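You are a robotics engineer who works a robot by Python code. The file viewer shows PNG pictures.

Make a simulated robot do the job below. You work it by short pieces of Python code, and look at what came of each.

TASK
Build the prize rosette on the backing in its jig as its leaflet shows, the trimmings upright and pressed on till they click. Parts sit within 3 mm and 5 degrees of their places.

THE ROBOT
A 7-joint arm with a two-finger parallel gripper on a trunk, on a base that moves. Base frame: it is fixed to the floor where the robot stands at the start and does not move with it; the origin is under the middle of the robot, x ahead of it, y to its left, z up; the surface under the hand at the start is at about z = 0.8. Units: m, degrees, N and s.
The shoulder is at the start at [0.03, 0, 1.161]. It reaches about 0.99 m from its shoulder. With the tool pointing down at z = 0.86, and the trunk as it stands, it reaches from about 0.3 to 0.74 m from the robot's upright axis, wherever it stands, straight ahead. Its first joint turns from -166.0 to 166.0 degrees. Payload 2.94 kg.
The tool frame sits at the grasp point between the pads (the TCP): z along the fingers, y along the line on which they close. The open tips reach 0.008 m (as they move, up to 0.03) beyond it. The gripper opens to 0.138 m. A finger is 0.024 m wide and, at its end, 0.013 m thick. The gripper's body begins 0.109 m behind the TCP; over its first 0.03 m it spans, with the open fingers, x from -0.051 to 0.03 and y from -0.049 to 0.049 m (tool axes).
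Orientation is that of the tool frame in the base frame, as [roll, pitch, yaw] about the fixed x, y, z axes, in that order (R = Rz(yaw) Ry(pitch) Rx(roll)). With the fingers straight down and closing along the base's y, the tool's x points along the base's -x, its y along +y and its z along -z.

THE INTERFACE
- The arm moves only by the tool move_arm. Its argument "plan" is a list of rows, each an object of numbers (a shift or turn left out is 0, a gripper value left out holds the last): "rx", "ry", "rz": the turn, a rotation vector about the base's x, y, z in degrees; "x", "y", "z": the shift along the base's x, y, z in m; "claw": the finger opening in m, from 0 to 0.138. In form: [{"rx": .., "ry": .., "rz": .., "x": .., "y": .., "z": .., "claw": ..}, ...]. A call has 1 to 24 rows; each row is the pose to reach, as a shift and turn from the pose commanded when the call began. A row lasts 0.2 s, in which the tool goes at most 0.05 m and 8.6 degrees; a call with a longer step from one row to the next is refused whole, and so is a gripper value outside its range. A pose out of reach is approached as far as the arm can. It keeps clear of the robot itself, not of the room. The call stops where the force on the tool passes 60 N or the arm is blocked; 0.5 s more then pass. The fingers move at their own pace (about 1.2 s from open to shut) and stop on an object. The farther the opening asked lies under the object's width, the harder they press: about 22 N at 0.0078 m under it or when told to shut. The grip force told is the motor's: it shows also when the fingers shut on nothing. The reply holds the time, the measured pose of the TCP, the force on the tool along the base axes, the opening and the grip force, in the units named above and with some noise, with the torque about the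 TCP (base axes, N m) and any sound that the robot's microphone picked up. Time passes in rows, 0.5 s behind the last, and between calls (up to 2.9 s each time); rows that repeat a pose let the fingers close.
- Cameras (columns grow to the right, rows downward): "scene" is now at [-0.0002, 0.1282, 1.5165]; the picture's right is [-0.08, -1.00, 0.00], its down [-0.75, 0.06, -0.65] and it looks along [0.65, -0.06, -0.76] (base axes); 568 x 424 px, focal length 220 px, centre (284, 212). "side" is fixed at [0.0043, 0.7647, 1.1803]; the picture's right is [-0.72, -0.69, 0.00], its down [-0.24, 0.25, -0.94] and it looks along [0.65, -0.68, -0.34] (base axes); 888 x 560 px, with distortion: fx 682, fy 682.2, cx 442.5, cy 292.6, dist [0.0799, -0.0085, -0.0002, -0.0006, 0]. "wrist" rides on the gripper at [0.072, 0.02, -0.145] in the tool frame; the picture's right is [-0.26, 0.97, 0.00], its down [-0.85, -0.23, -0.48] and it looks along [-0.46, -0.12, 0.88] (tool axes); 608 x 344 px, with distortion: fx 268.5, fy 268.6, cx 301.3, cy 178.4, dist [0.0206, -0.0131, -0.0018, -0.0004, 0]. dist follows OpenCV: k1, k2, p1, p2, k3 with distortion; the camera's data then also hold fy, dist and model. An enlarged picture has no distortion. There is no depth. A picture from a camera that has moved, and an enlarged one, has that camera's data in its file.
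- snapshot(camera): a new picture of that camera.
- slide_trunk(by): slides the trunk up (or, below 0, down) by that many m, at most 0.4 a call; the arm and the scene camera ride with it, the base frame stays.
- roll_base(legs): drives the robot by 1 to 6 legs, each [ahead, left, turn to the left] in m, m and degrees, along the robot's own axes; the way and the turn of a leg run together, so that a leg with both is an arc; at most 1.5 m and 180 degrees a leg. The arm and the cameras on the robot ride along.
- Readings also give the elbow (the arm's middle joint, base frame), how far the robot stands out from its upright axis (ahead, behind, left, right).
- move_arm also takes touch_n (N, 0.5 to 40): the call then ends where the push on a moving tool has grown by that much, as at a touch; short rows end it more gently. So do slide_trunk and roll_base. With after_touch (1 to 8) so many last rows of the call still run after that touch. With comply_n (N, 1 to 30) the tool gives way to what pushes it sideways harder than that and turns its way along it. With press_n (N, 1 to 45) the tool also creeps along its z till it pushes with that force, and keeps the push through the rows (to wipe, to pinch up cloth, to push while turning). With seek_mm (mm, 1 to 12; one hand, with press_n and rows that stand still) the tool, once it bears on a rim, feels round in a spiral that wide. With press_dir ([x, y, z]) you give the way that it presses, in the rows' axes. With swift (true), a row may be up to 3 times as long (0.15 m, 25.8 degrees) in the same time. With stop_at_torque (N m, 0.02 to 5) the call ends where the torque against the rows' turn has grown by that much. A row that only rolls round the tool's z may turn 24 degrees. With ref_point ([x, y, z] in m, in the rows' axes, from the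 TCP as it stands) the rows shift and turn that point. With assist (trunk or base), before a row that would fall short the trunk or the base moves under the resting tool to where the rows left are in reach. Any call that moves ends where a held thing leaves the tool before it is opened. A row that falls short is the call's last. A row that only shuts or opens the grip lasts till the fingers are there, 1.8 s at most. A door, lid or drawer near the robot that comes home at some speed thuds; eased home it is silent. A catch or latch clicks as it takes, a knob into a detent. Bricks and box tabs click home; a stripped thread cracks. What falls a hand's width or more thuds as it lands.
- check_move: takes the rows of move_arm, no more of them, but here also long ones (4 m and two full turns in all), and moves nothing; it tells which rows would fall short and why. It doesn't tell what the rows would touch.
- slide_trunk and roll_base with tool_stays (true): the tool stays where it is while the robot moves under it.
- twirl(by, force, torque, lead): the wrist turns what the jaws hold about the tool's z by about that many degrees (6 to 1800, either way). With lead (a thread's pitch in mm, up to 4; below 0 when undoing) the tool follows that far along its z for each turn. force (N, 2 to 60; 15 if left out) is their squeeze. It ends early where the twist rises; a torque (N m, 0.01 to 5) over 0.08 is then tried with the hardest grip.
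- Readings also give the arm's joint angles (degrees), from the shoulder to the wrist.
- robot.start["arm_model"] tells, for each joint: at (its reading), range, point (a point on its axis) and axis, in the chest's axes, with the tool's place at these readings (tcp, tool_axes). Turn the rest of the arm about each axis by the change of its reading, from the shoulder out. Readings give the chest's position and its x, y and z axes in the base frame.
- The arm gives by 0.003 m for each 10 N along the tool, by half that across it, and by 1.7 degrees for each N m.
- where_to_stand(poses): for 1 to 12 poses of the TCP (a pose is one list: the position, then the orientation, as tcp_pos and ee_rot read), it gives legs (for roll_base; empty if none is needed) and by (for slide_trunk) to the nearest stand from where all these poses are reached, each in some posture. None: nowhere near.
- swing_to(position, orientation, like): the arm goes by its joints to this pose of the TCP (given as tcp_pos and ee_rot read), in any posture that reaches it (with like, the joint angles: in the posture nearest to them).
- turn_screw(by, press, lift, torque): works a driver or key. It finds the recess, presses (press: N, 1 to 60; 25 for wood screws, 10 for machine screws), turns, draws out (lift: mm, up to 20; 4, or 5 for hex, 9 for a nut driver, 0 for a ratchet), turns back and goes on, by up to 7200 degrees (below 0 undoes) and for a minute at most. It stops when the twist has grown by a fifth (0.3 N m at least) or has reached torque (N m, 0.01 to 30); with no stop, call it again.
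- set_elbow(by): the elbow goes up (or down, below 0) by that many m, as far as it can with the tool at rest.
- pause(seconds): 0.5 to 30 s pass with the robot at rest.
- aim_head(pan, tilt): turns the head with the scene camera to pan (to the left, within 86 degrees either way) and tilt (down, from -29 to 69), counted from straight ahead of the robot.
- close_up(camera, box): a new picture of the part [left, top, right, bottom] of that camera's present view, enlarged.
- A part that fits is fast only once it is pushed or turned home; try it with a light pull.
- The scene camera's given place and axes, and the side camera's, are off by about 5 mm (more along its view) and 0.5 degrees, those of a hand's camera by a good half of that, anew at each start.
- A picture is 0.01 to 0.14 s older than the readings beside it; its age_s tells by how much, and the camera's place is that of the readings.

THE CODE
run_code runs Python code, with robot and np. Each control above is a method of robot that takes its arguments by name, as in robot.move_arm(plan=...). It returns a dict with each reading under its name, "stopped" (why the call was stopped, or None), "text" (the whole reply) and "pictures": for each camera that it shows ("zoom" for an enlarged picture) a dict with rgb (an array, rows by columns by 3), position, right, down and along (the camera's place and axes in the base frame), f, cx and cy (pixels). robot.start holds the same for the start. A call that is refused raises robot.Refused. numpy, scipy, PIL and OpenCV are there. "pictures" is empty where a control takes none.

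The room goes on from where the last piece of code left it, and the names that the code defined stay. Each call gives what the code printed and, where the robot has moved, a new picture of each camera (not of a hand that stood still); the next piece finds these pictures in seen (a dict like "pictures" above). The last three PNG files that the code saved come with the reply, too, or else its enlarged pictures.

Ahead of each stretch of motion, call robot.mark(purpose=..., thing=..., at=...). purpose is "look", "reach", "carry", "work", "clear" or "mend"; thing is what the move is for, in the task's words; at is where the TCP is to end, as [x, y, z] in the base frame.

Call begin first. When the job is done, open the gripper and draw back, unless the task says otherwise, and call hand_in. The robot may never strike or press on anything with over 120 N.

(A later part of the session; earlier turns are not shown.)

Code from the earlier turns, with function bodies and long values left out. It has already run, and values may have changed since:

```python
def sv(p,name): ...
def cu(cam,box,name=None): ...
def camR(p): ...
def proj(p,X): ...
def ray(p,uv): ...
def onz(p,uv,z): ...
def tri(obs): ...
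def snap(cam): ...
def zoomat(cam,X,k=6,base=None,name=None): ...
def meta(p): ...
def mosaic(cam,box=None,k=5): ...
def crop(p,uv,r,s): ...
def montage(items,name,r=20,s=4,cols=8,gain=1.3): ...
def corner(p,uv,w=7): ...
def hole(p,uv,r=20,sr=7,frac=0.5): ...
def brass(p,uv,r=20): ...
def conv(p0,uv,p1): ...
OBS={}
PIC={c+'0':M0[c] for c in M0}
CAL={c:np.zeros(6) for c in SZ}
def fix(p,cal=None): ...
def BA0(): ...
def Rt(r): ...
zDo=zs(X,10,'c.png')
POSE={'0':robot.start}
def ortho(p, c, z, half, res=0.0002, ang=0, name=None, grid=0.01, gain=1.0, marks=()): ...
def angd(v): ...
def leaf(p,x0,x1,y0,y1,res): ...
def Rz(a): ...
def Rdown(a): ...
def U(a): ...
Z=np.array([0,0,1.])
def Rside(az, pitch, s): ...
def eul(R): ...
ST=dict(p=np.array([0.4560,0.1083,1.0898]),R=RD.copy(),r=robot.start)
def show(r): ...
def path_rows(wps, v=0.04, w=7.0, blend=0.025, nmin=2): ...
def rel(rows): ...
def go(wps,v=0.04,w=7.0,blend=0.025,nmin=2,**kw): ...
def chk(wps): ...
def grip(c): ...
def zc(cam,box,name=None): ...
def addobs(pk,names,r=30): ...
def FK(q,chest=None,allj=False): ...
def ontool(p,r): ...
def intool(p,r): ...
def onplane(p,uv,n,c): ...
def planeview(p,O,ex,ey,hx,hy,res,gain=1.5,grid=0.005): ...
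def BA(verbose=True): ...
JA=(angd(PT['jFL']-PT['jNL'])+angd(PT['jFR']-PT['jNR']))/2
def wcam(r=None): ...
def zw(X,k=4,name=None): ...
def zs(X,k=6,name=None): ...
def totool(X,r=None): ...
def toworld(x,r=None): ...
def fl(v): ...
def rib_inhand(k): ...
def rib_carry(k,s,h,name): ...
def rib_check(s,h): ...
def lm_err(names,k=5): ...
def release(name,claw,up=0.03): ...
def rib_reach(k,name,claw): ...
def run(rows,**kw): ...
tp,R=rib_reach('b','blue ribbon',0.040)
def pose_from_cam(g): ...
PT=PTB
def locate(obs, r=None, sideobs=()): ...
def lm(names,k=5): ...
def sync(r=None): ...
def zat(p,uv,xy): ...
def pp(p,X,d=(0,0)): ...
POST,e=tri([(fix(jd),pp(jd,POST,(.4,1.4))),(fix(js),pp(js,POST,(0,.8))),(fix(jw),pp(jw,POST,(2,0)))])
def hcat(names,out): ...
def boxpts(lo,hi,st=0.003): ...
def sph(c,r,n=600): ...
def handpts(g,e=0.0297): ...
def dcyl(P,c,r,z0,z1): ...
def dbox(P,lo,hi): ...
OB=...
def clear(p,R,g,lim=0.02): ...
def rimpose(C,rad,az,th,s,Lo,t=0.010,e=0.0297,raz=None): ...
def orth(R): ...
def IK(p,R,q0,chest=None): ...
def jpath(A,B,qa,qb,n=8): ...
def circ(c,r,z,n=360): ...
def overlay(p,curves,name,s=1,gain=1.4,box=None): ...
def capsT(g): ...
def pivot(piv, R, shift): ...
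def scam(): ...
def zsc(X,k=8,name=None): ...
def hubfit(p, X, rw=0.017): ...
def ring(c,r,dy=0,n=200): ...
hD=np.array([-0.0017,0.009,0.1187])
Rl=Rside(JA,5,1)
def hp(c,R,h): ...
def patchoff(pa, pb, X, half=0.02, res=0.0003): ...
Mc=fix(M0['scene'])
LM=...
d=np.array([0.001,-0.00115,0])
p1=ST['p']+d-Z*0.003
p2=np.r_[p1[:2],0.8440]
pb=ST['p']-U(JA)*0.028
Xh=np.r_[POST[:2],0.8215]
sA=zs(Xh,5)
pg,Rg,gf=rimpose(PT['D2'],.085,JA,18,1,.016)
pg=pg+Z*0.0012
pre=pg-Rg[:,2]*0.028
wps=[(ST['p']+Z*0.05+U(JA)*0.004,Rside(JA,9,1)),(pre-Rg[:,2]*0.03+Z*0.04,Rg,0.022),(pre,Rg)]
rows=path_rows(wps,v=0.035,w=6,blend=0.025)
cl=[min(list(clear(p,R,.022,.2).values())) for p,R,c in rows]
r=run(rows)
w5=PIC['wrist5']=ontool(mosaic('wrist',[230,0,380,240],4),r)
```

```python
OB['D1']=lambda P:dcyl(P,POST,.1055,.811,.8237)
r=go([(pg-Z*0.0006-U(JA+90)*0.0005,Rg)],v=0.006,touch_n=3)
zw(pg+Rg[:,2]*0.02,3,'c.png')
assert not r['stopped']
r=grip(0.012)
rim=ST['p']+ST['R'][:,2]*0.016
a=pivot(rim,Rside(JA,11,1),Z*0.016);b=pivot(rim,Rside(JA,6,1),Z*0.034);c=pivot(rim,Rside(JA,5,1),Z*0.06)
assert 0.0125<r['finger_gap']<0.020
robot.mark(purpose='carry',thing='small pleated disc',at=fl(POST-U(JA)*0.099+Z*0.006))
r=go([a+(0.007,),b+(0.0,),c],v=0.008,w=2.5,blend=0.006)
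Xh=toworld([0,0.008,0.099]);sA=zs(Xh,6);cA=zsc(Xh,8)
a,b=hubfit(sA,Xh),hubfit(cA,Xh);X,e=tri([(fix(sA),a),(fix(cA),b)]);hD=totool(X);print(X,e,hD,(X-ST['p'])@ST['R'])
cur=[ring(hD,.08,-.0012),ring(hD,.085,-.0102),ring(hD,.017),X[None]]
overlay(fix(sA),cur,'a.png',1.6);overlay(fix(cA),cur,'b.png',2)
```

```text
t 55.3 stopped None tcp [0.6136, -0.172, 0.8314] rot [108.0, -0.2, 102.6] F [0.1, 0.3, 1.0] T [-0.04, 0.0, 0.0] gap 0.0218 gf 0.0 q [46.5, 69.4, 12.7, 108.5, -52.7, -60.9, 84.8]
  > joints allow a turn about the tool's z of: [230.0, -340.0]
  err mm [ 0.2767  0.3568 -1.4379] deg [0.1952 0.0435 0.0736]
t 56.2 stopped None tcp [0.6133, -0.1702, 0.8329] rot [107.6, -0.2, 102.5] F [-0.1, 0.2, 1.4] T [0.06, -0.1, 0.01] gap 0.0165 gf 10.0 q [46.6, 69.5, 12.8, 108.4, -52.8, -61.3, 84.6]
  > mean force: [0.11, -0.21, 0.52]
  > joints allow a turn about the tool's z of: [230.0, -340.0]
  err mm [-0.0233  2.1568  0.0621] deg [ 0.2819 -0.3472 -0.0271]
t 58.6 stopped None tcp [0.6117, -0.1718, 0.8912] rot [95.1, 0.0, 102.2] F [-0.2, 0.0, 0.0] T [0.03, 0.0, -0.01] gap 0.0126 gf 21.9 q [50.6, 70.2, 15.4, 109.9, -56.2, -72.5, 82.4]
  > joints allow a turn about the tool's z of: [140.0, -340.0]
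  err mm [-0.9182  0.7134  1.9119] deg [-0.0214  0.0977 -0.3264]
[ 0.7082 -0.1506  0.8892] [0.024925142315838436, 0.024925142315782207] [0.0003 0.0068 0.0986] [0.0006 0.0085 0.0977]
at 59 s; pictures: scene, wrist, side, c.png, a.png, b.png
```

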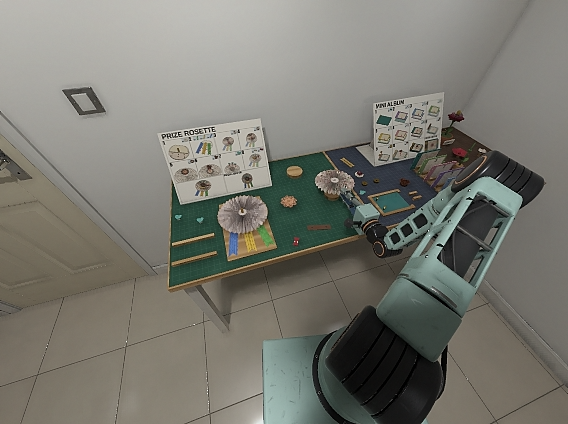

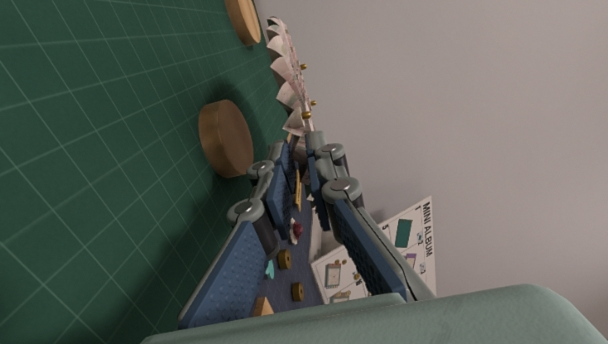

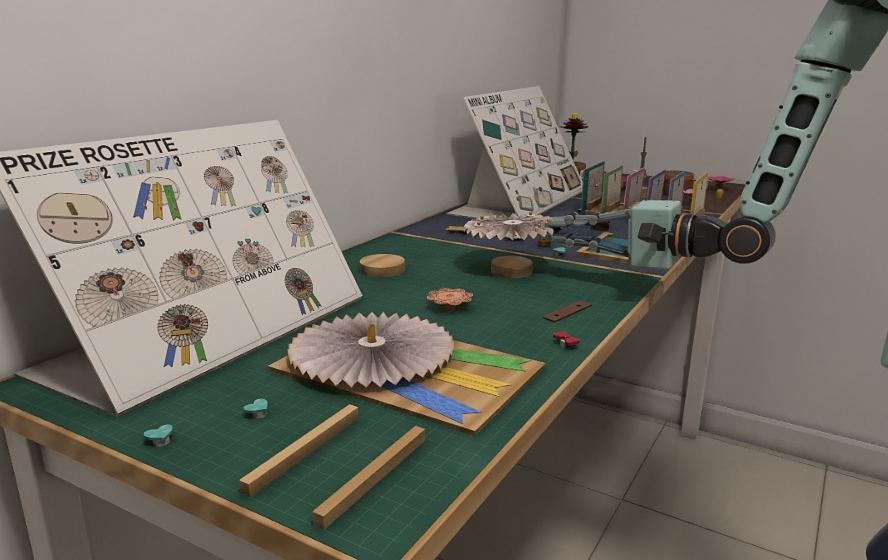

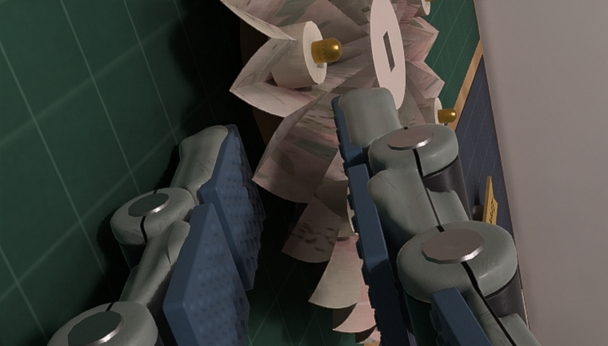

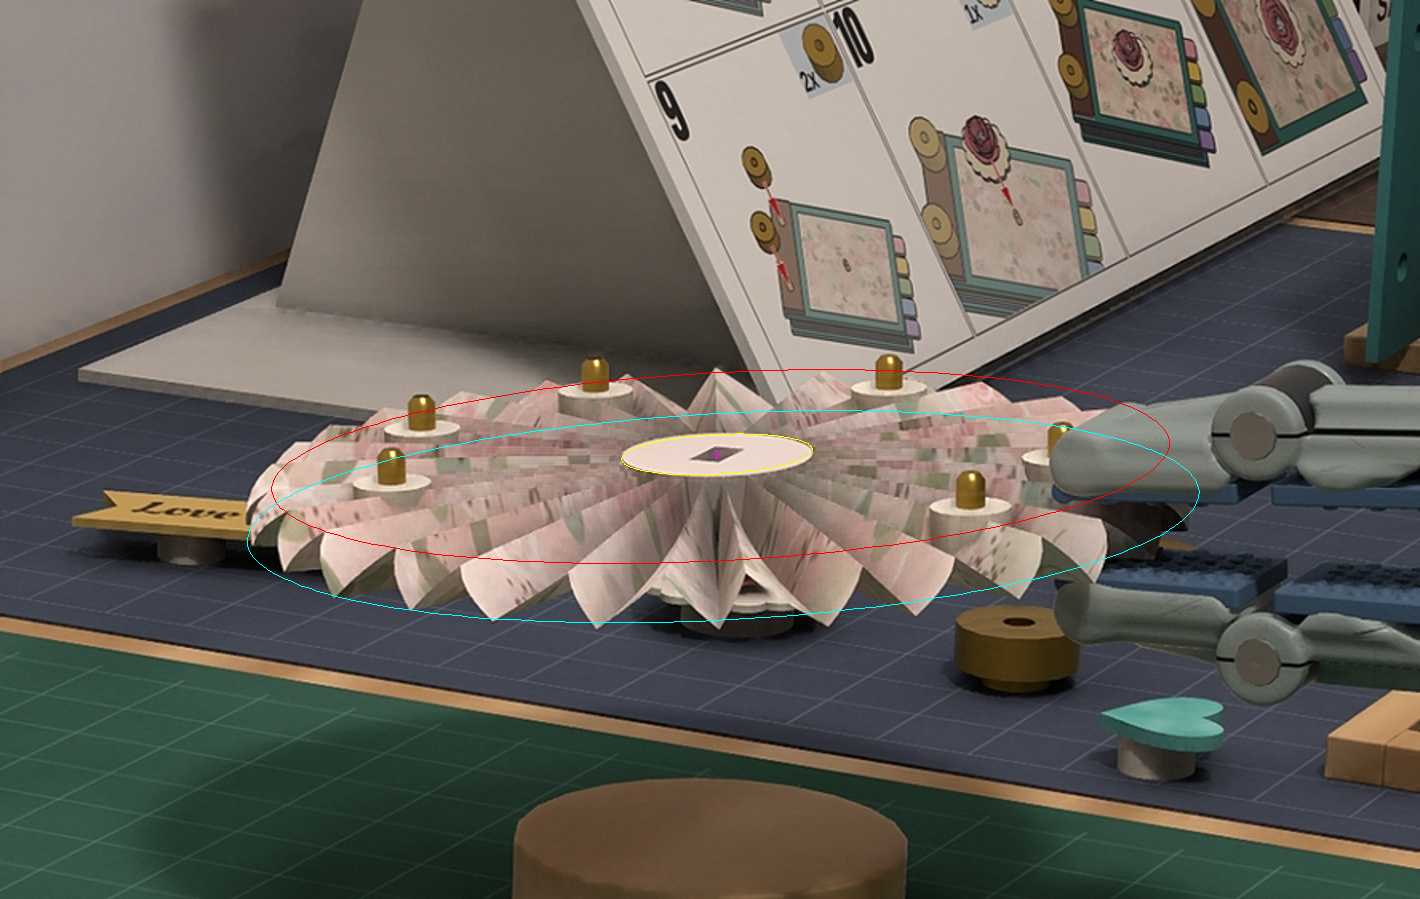

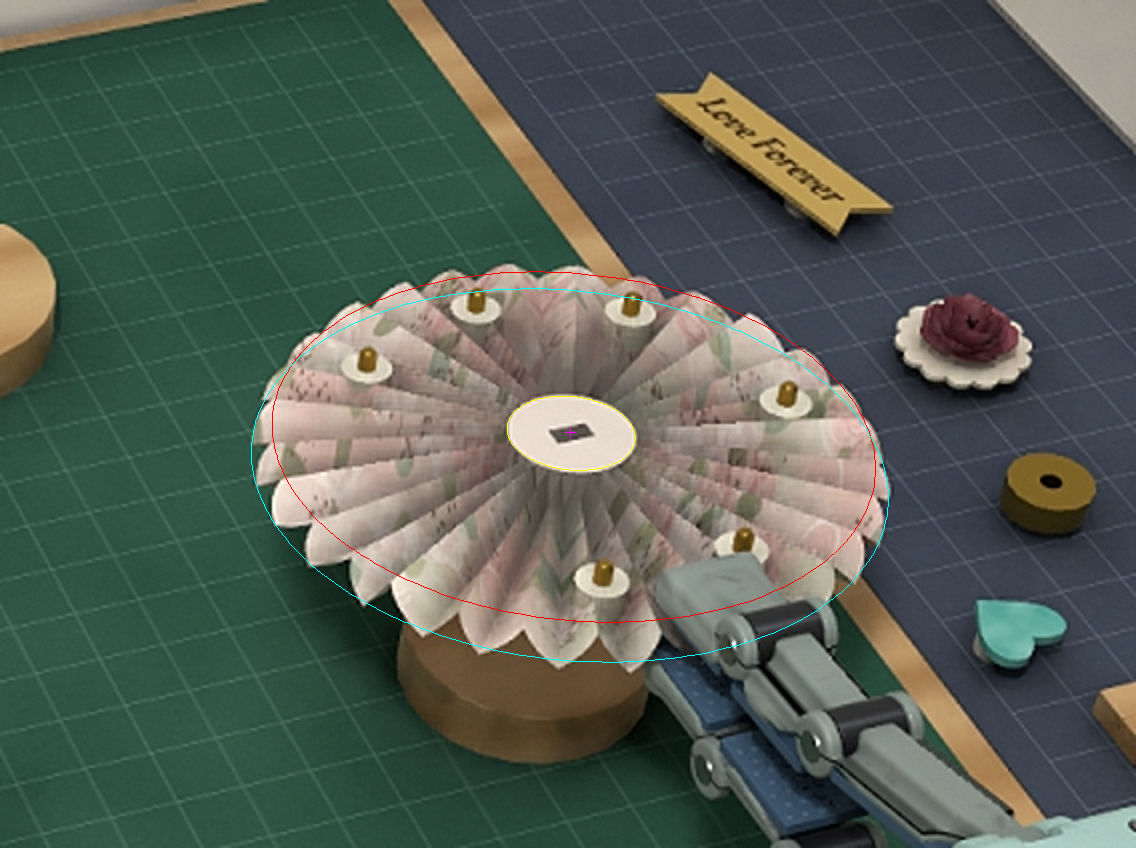

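```python
hD=np.array([0.0006,0.0077,0.098]);Rl=Rside(JA,4.5,1)
wps=[hp(POST+Z*0.046,Rl,hD),hp(POST+Z*0.017+U(JA)*0.0005,Rl,hD)]
rows=path_rows(wps,v=0.032,w=5,blend=0.02);cl=[min(list(clear(p,R,.013,.2).values())) for p,R,c in rows];print(len(rows),cl)
assert min(cl)>8 and 'every row' in chk(rows)['text']
r=run(rows)
PEG={'qL':(-40,45),'qM':(0,60),'qR':(40,45),'qW':(61,-6),'qA':(-20,-58),'qB':(20,-58)}
def measure_D2(Xh):
    sA=zs(Xh,6,'a.png');cA=zsc(Xh,8,'b.png')
    a,b=hubfit(sA,Xh),hubfit(cA,Xh);X,e=tri([(fix(sA),a),(fix(cA),b)]);print('slot - post',(X-POST)*1000,e);Q={}
    for k,(x,y) in PEG.items():
        P=X+U(JA)*y/1000-U(JA+90)*x/1000+Z*(0.003-y/1000*0.058)
        Q[k],e=tri([(fix(p),brass(p,pp(p,P),rr)) for p,rr in ((sA,30),(cA,14))]);d=Q[k]-X;print(k,np.array([-d@U(JA+90),d@U(JA),d[2]])*1000,round(e[0],2))
    return X,Q
X,Q=measure_D2(toworld(hD));print(totool(X))
for k in ['H1','H2']:
    Y,sc_=patchoff(Mc,fix(zsc(LM[k],6)),LM[k]);print(k,(Y-LM[k])*1000,sc_)
wA=zw(X,2.5,'c.png')
```

```text
17 [30.7, 31.4, 36.9, 42.5, 50.1, 50.3, 37.5, 35.1, 35.3, 35.4, 35.6, 39.3, 40.1, 39.7, 30.4, 17.0, 10.9]
every row is in reach
t 62.4 stopped None tcp [0.5215, 0.23, 0.863] rot [94.3, -0.1, 102.8] F [-0.5, 0.2, -0.7] T [-0.01, 0.04, 0.01] gap 0.0126 gf 22.1 q [15.5, 94.9, 40.6, 123.4, -21.6, -103.2, 38.4]
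  > joints allow a turn about the tool's z of: [160.0, -330.0]
  err mm [ 0.0519  0.5783 -0.455 ] deg [ 0.1414 -0.1732  0.2734]
slot - post [-0.0913  0.2015 17.7116] [0.05420447529235337, 0.05420447529239376]
qL [-40.246   44.4557   0.8061] 0.04
qM [-0.1534 60.0384  0.2294] 0.02
qR [40.056  44.8803  0.7847] 0.03
qW [60.9758 -5.7375  2.7648] 0.02
qA [-19.8035 -58.0006   4.8213] 0.03
qB [ 19.9193 -58.088    6.1827] 0.74
[-0.0002  0.0085  0.0972]
H1 [0.1842 0.0762 0.    ] 0.9876376986503601
H2 [0.2045 0.0481 0.    ] 0.9866638779640198
at 62 s; pictures: scene, wrist, side, a.png, b.png, c.png
```

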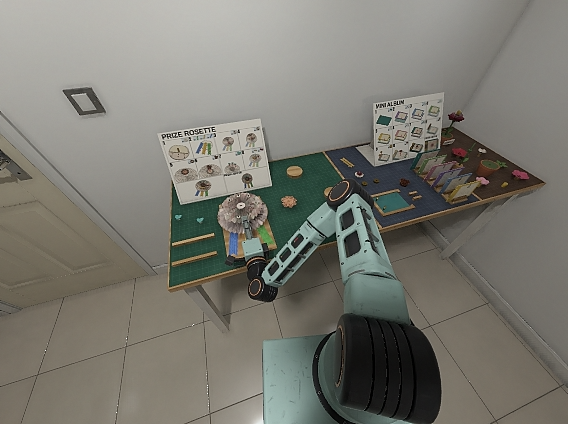

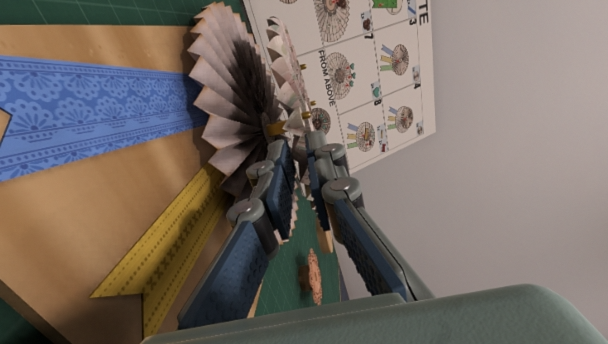

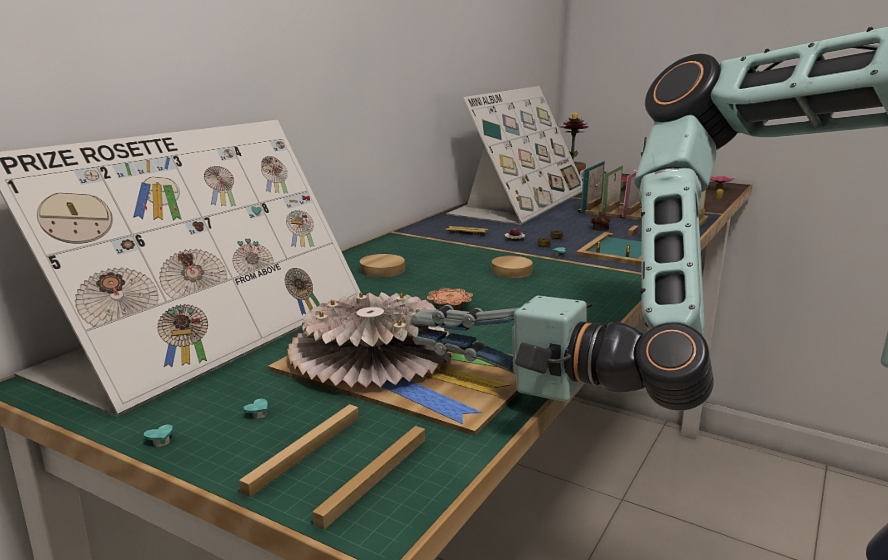

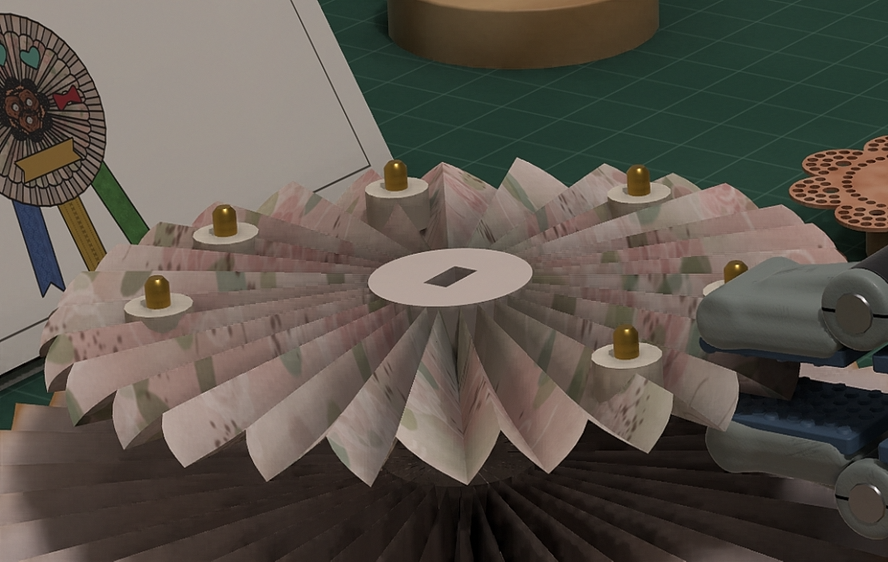

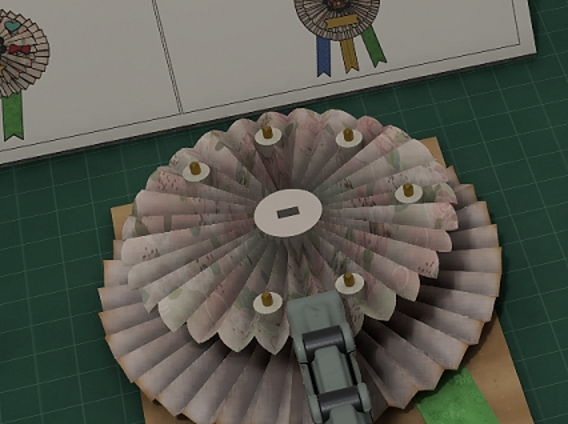

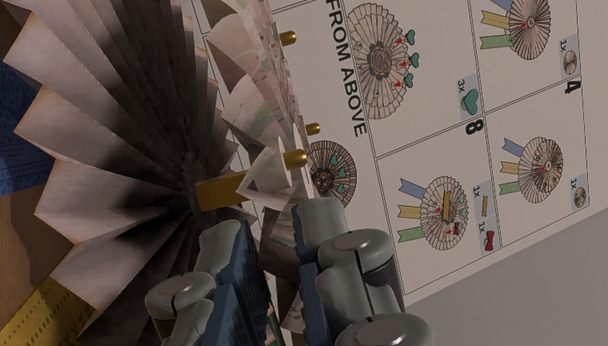

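```python
hc=(X-ST['p'])@ST['R']
c1=np.r_[X[:2]+[0.0005,-0.0001],X[2]-0.003];c2=np.r_[X[:2]+[0.0008,0.0],0.8508]
w1_=hp(c1,Rl,hc);w2_=hp(c2,Rside(JA,6.2,1),hc);print(w2_[0],clear(*w2_,.0126),clear(*w2_,.016))
r=go([w1_,w2_],v=0.0025,w=0.6,blend=0.001,touch_n=2)
sA=zs(POST-U(JA)*0.05,4,'a.png');wA=zw(POST,2.5,'c.png');cA=zsc(POST,8,'b.png')
Xh=ST['p']+ST['R']@hc;X2,e=tri([(fix(sA),hubfit(sA,Xh)),(fix(cA),hubfit(cA,Xh))]);print((X2-POST)*1000,(Xh-POST)*1000)
```

```text
[0.5223 0.2294 0.853 ] {'tip/post': 19.4, 'tip/D1': 6.9, 'knuckle/jig': 17.8, 'knuckle/D1': 1.0, 'body/table': 15.6, 'body/jig': 14.2} {'tip/post': 17.8, 'tip/D1': 5.2, 'knuckle/jig': 16.1, 'knuckle/D1': -0.5, 'body/table': 15.6, 'body/jig': 14.2}
t 64.0 stopped None tcp [0.5225, 0.2298, 0.8523] rot [96.0, -0.1, 102.5] F [0.0, 0.2, -0.7] T [0.02, 0.02, 0.03] gap 0.0126 gf 21.9 q [15.6, 95.3, 40.7, 122.8, -20.5, -101.8, 38.5]
  > joints allow a turn about the tool's z of: [160.0, -330.0]
  err mm [ 0.2301  0.3735 -0.7015] deg [ 0.141  -0.1736 -0.0266]
[1.0108 0.1169 4.4605] [0.7087 0.2015 4.3577]
at 64 s; pictures: scene, wrist, side, a.png, c.png, b.png
```

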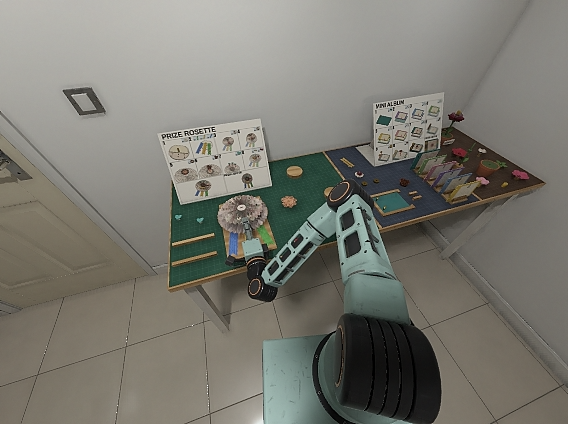

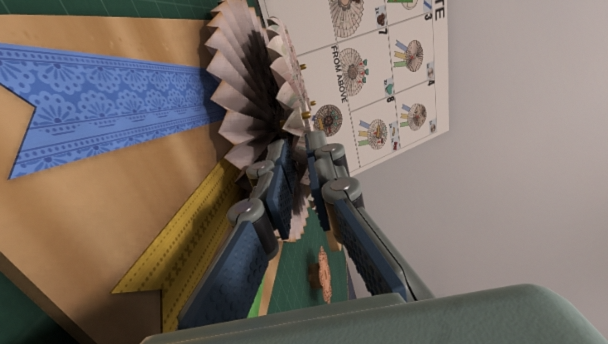

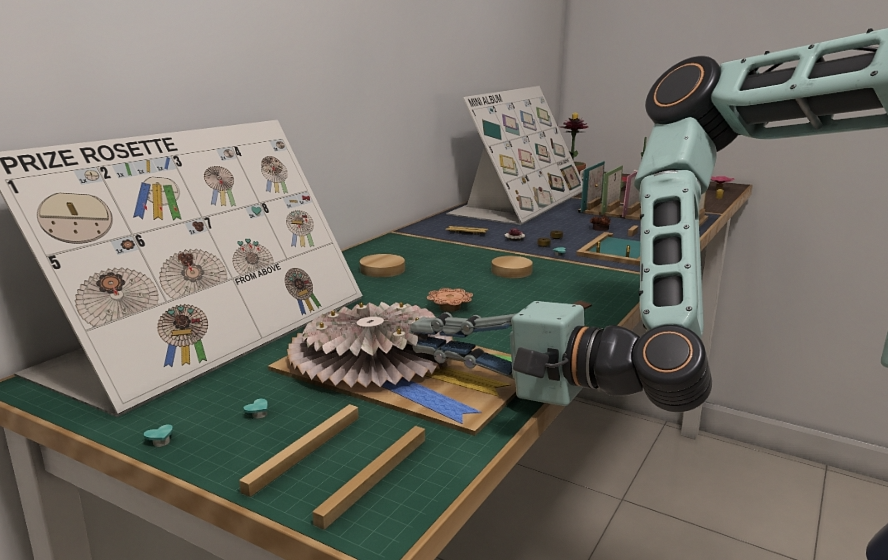

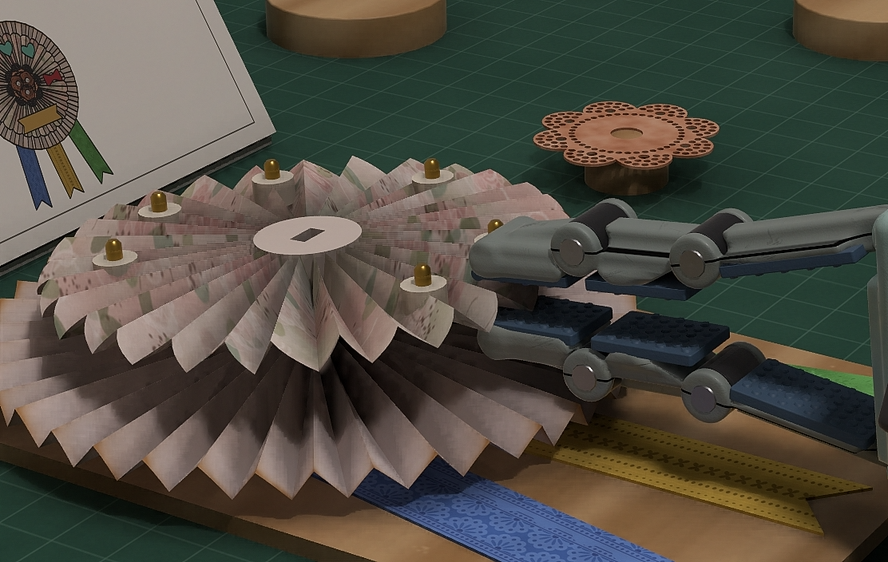

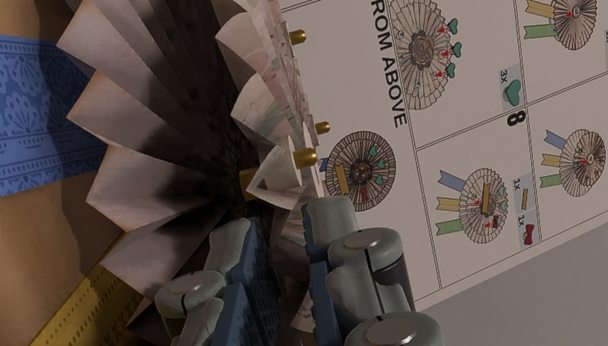

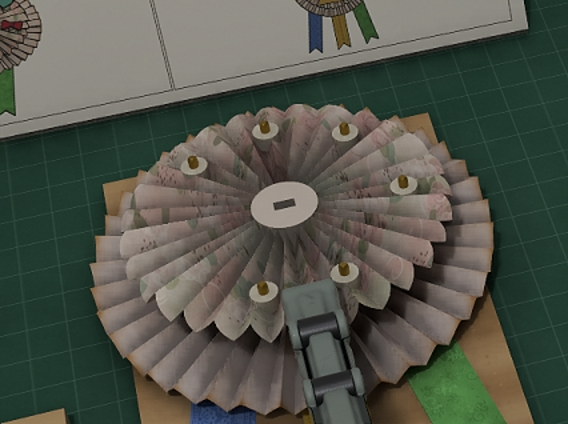

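```python
pb=ST['p']-U(JA)*0.028+Z*0.001
robot.mark(purpose='clear',thing='small pleated disc',at=fl(pb))
p1=ST['p']+Z*0.0012
r=run([(p1,ST['R'],0.0175),(p1,ST['R'],None)])
sA=zs(POST-U(JA)*0.04,4,'a.png')
r=go([(pb,ST['R'])],v=0.006,touch_n=4)
sA=zs(POST-U(JA)*0.02,4,'b.png');wA=zw(POST,2,'c.png')
```

```text
t 64.7 stopped None tcp [0.5221, 0.2291, 0.8539] rot [96.0, -0.1, 102.5] F [0.5, 0.7, -0.3] T [0.0, -0.02, -0.03] gap 0.0172 gf 0.2 q [15.7, 95.2, 40.7, 122.9, -20.4, -101.8, 38.5]
  > joints allow a turn about the tool's z of: [160.0, -330.0]
  err mm [-0.1699 -0.3265 -0.3015] deg [ 0.141  -0.1736 -0.0266]
t 66.6 stopped None tcp [0.495, 0.2247, 0.8532] rot [96.0, 0.0, 102.6] F [-0.6, 1.3, 0.0] T [0.03, 0.03, -0.03] gap 0.0172 gf 0.1 q [14.8, 95.8, 38.8, 126.4, -21.3, -106.7, 38.6]
  > joints allow a turn about the tool's z of: [160.0, -320.0]
  err mm [ 0.0636  1.3464 -0.8015] deg [ 0.0435 -0.1952  0.0736]
at 67 s; pictures: scene, wrist, side, a.png, b.png, c.png
```

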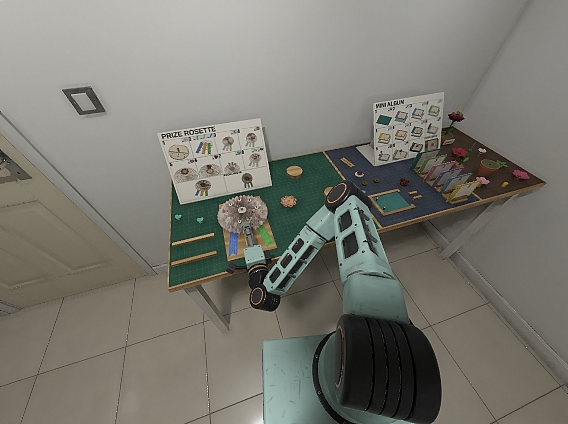

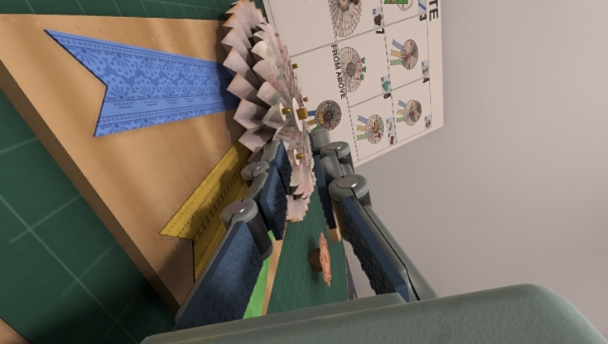

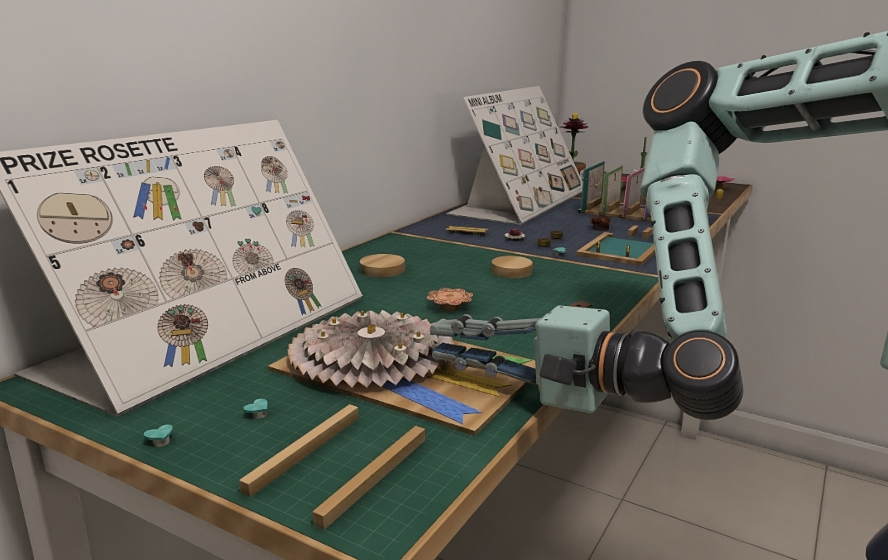

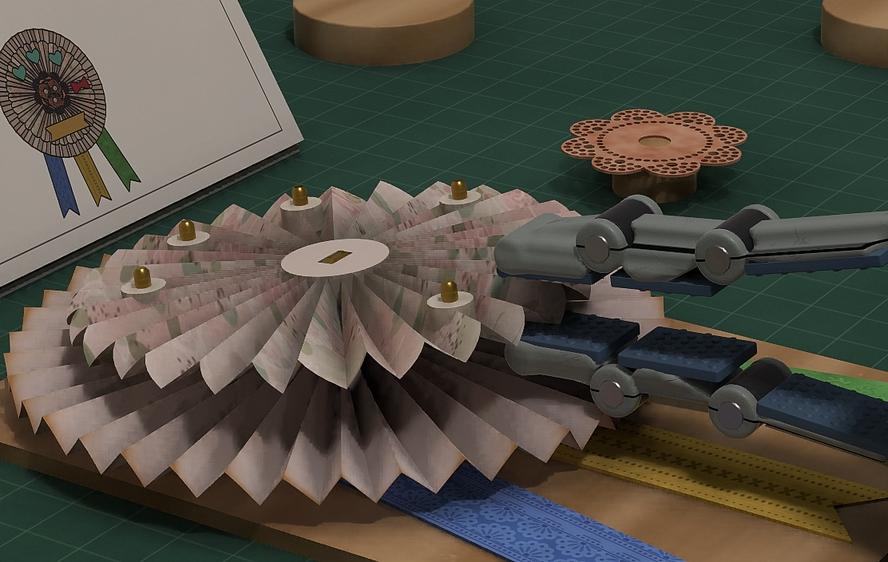

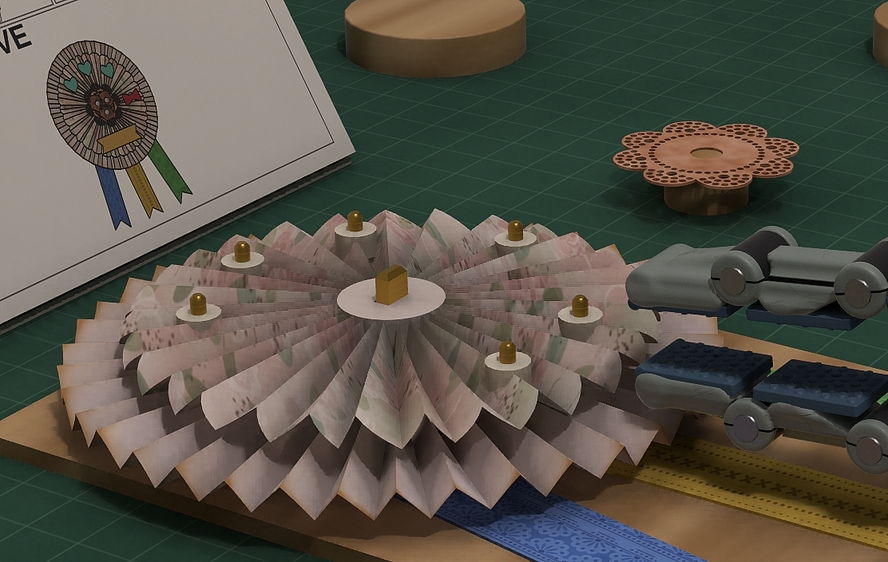

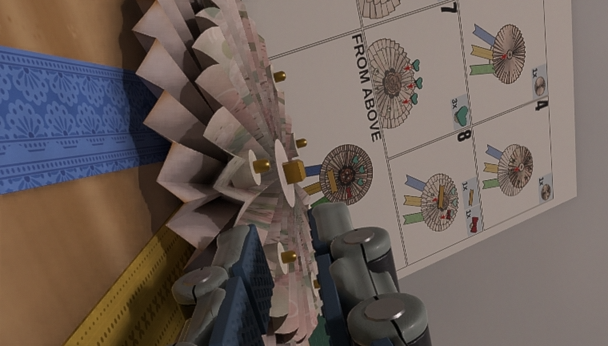

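```python
PTold=dict(PT);CALold={k:v.copy() for k,v in CAL.items()}
sA=zs(POST-Z*0.01,6);cA=zsc(POST-Z*0.01,8);Q={}
for k,(x,y) in PEG.items():
    P=np.r_[POST[:2],0.838]+U(JA)*y/1000-U(JA+90)*x/1000
    Q[k],e=tri([(fix(p),brass(p,pp(p,P),rr)) for p,rr in ((sA,35),(cA,14))]);d=Q[k]-POST;print(k,np.array([-d@U(JA+90),d@U(JA),Q[k][2]])*1000,round(e[0],2))
def fitD2(Q):
    A=np.array([PEG[k] for k in Q])/1000;B=np.array([[-(Q[k]-POST)@U(JA+90),(Q[k]-POST)@U(JA)] for k in Q])
    a=(A-A.mean(0))@[1,1j];b=(B-B.mean(0))@[1,1j];th=np.angle((b*a.conj()).sum());c=B.mean(0)@[1,1j]-np.exp(1j*th)*(A.mean(0)@[1,1j]);print('D2 turn',np.degrees(th),'centre mm',c*1000);return np.degrees(th),c
fitD2(Q)
Do,e=tri([(fix(PIC[b]),uv) for (a,b),uv in OBS.items() if a=='Do' and b!='wrist4']);print(Do,e)
ortho(fix(PIC['wrist0']),Do,Do[2],0.045,0.00015,JA,'t1.png',0.01,1.3);ortho(fix(zDo),Do,Do[2],0.045,0.00015,JA,'t2.png',0.01,1.3);ortho(fix(zsc(Do)),Do,Do[2],0.045,0.00015,JA,'t3.png',0.01,1.3)
hcat(['t1.png','t2.png','t3.png'],'a.png')
```

```text
qL [-40.2193  44.0653 838.833 ] 0.07
qM [ -0.1179  59.6634 838.8892] 0.04
qR [ 39.9969  44.3113 838.9554] 0.03
qW [ 60.9322  -6.2207 839.0528] 0.03
qA [-19.8968 -58.4928 838.9618] 0.09
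qB [ 20.0354 -58.3957 839.1021] 0.03
D2 turn 0.14208127736747625 centre mm (-0.03332440517377078-0.5367428452329971j)
[0.6667 0.052  0.8188] [0.4881987314037781, 0.48819873140385606]
at 67 s; pictures: a.png
```

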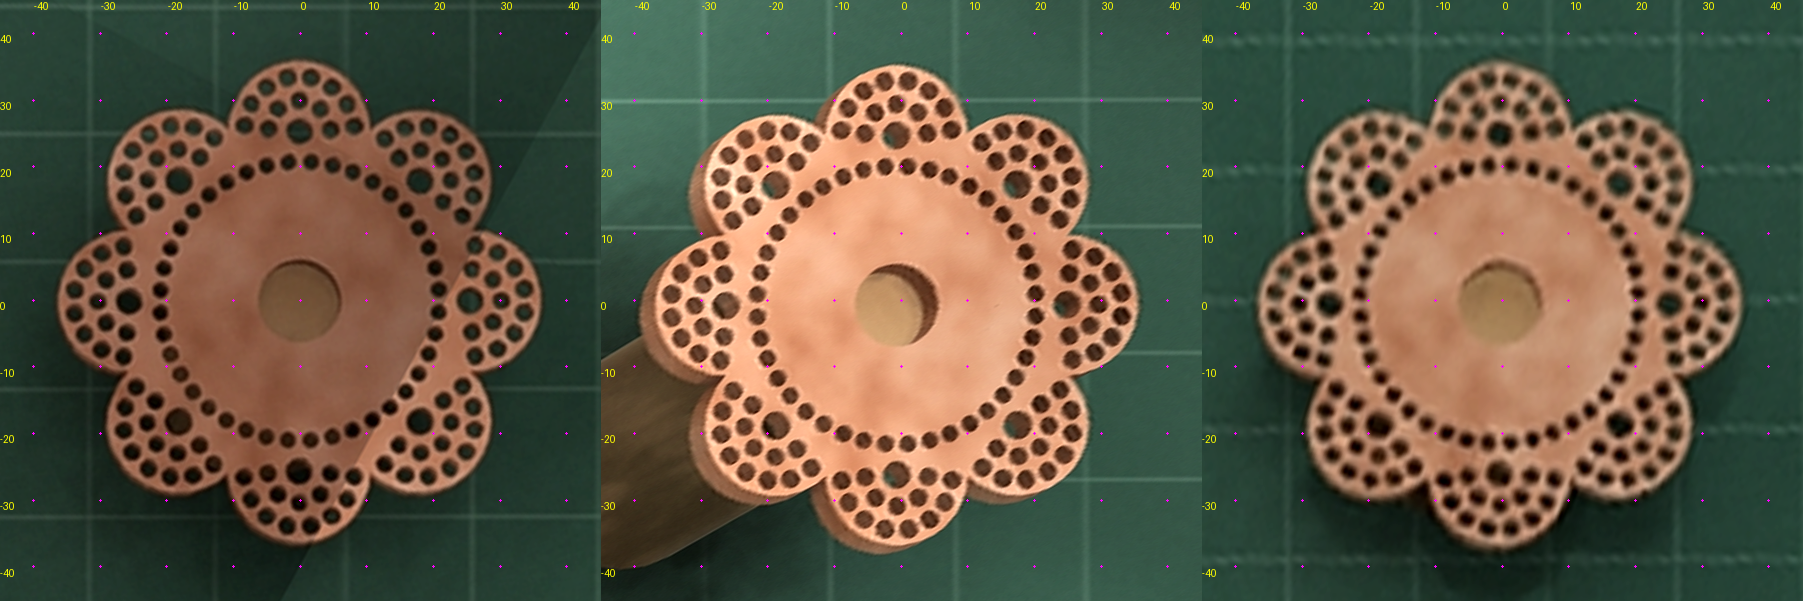

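```python
def ext(g): return 0.030-(0.07-np.sqrt(0.07**2-(g/2-0.018)**2))
Do=Do+U(JA+90)*0.0003-U(JA)*0.0002
OB['D2']=lambda P:np.minimum(dcyl(P,POST,.085,.82,.836),dcyl(P,POST,.064,.82,.8425))
OB['risers']=lambda P:np.minimum(dcyl(P,PT['D1'],.042,.8,.8185),dcyl(P,PT['D2'],.037,.8,.8185))
Rd=Rdown(JA-22.5);pg=Do+Z*(ext(0.068)-0.0039)
A=(ST['p']+Z*0.055,ST['R']);B=(pg+Z*0.05,Rd)
qa=IK(*A,ST['r']['joint angles']);qb=IK(*B,[0,60,5,62,0,58,10]);print(qa,qb)
wp_=jpath(A,B,qa,qb)
w2=[((1-i/8)*A[0]+i/8*B[0]+Z*0.025*np.sin(np.pi*i/8),R) for i,(p,R) in enumerate(wp_)]
wps=[w2[0]]+[x+(0.080,) for x in w2[1:]]+[(pg+Z*0.012,Rd)]
rows=path_rows(wps,v=0.035,w=7.8,blend=0.025);print(len(rows))
cl=[min(list(clear(p,R,c or .018,.2).values())) for p,R,c in rows];print(cl)
q=qa
for p,R,c in rows[::3]: q=IK(p,R,q);print(q.round())
print(chk(rows[:24])['stopped'])
```

```text
[  17.0648   89.8321   44.4134  133.7056  -16.6098 -106.9531   35.3402] [-3.7703 58.1069  1.9448 63.8562 -1.9393 58.0764 15.8003]
19
[13.4, 30.9, 22.0, 22.7, 23.9, 26.7, 31.3, 38.0, 44.9, 52.4, 61.6, 63.3, 56.8, 51.7, 47.6, 42.8, 26.9, 10.4, 4.2]
[  15.   95.   40.  128.  -20. -107.   38.]
[ 22.  79.  42. 137. -14. -93.  34.]
[ 28.  57.  41. 137. -12. -58.  33.]
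[ 28.  43.  38. 126. -11. -21.  31.]
[ 17.  41.  28. 106. -16.  15.  32.]
[  7.  55.  22.  72. -20.  52.  27.]
[  5.  63.  20.  64. -22.  57.  26.]
every row is in reach
None
at 67 s; pictures: scene, wrist, side
```

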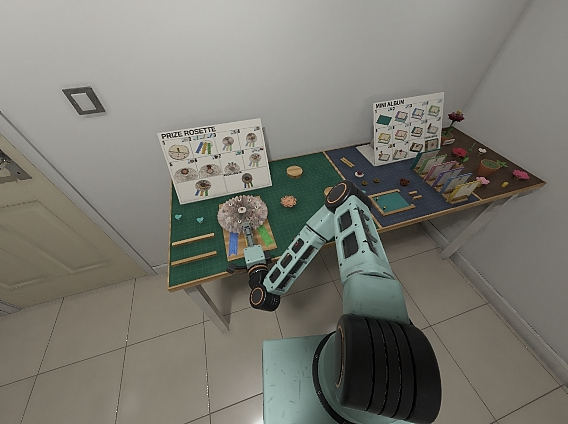

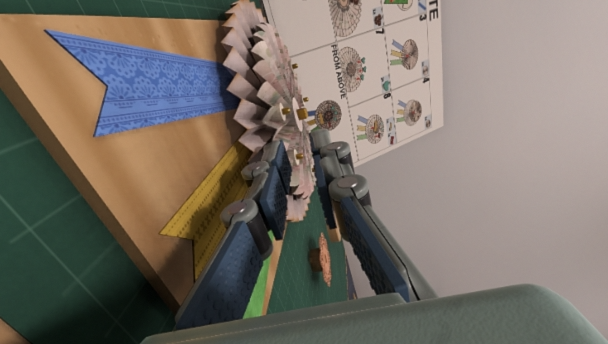

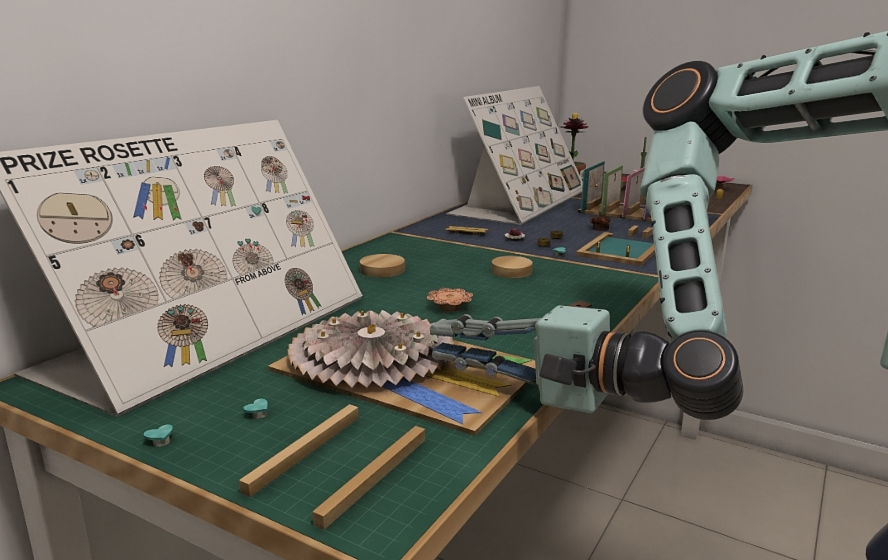

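```python
robot.mark(purpose='reach',thing='doily',at=fl(pg))
rows=path_rows(wps,v=0.032,w=7.0,blend=0.025);rows=[(p,R,c if i>4 else None) for i,(p,R,c) in enumerate(rows)];print(len(rows))
r=run(rows)
wA=zw(Do,2.5);overlay(fix(wA),[circ(Do,.0062,Do[2]),circ(Do,.036,Do[2])],'a.png',2);zs(Do,6,'b.png');
```

```text
21
t 71.3 stopped None tcp [0.6663, 0.053, 0.855] rot [179.7, -0.1, 170.2] F [0.0, 0.2, 0.0] T [-0.04, 0.01, 0.02] gap 0.0798 gf 0.1 q [3.3, 62.7, 15.5, 63.4, -16.5, 55.9, 23.2]
  > joints allow a turn about the tool's z of: [180.0, -210.0]
  err mm [-0.1528  0.7636 -0.0869] deg [0.3127 0.047  0.1733]
at 71 s; pictures: scene, wrist, side, a.png, b.png
```

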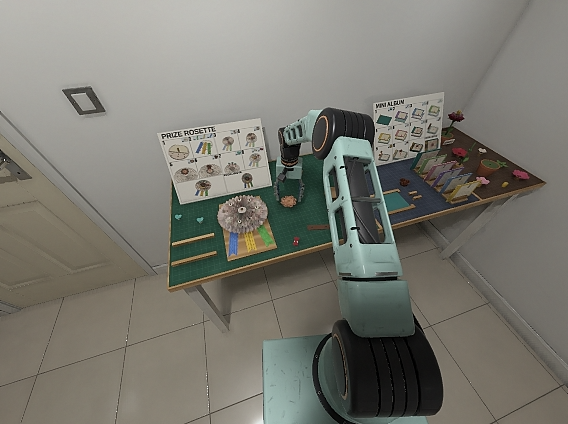

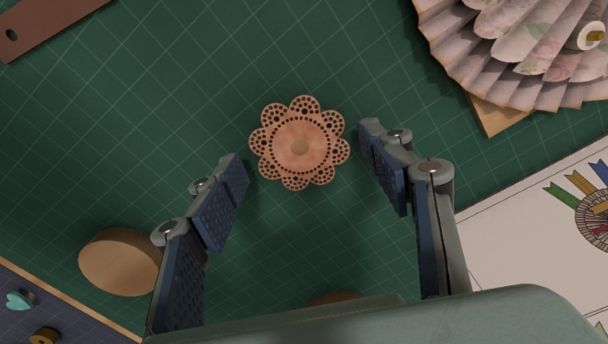

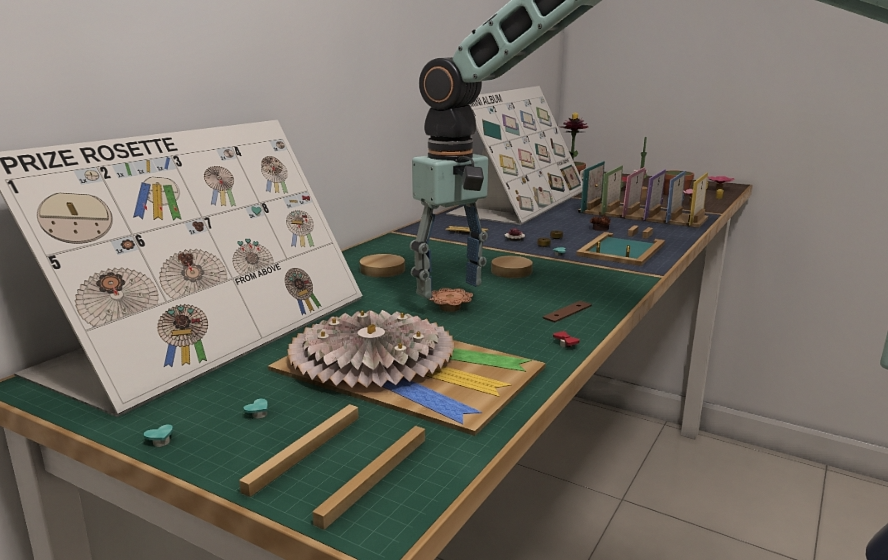

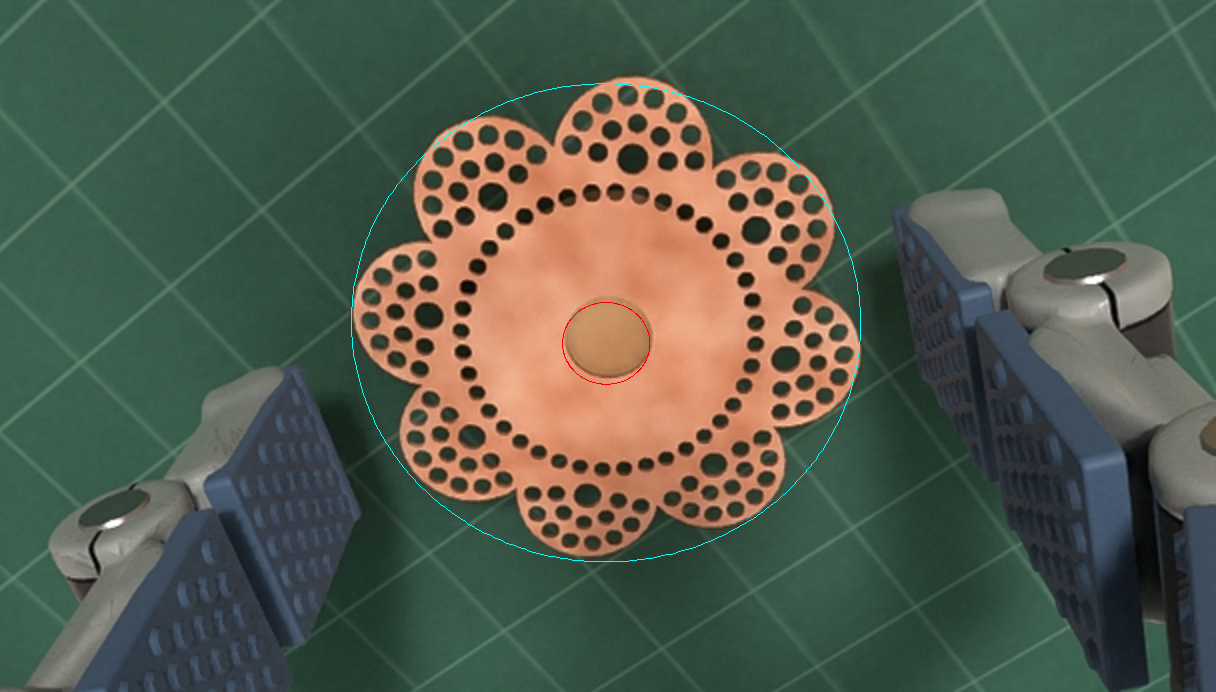

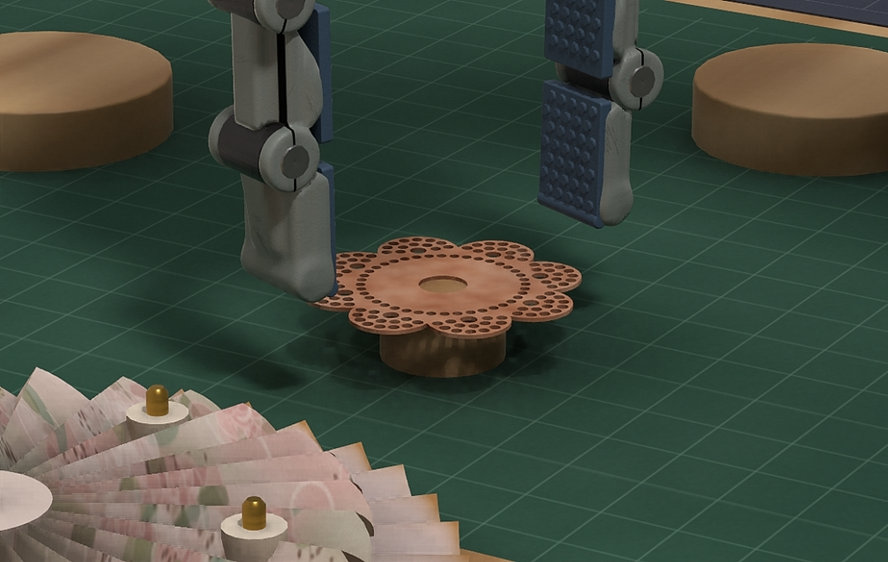

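```python
r=go([(pg+[-0.0007,0,0.0002],Rd)],v=0.006,touch_n=4)
assert not r['stopped']
r=grip(0.063)
assert 0.0645<r['finger_gap']<0.075
hDo=np.array([0,0,ext(r['finger_gap'])-0.0041])
tp=hp(POST+Z*0.005,Rd,hDo)[0]
robot.mark(purpose='carry',thing='doily',at=fl(tp-Z*0.011))
r=go([(ST['p']+Z*0.055,Rd),(tp+Z*0.025,Rd),(tp,Rd)],v=0.028,blend=0.018)
Xh=toworld(hDo)
wA=zw(Xh,4);sA=zs(Xh,8)
cur=[circ(Xh,.0062,Xh[2]),POST[None]]
overlay(fix(wA),cur,'a.png',2);overlay(fix(sA),cur,'b.png',1.5)
```

```text
t 72.5 stopped None tcp [0.666, 0.0522, 0.8424] rot [179.7, -0.1, 170.2] F [0.5, 0.6, -0.6] T [0.02, -0.01, 0.0] gap 0.0798 gf 0.0 q [3.2, 63.8, 15.3, 63.3, -16.6, 54.9, 23.2]
  > joints allow a turn about the tool's z of: [180.0, -210.0]
  err mm [ 0.2472 -0.0364 -0.8869] deg [0.3127 0.047  0.1733]
t 73.3 stopped None tcp [0.6655, 0.0532, 0.8429] rot [179.7, 0.0, 170.2] F [0.0, -0.1, -0.7] T [0.04, 0.03, 0.02] gap 0.0643 gf 2.6 q [3.2, 63.7, 15.2, 63.5, -16.6, 54.8, 23.3]
  > mean force: [0.2, -0.25, -0.21]
  > joints allow a turn about the tool's z of: [180.0, -210.0]
  err mm [-0.2528  0.9636 -0.3869] deg [ 0.2955 -0.0515  0.1736]
Traceback (most recent call last):
  File "code55", line 4, in <module>
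    assert 0.0645<r['finger_gap']<0.075
           ^^^^^^^^^^^^^^^^^^^^^^^^^^^^
AssertionError
at 73 s; pictures: scene, wrist, side
```

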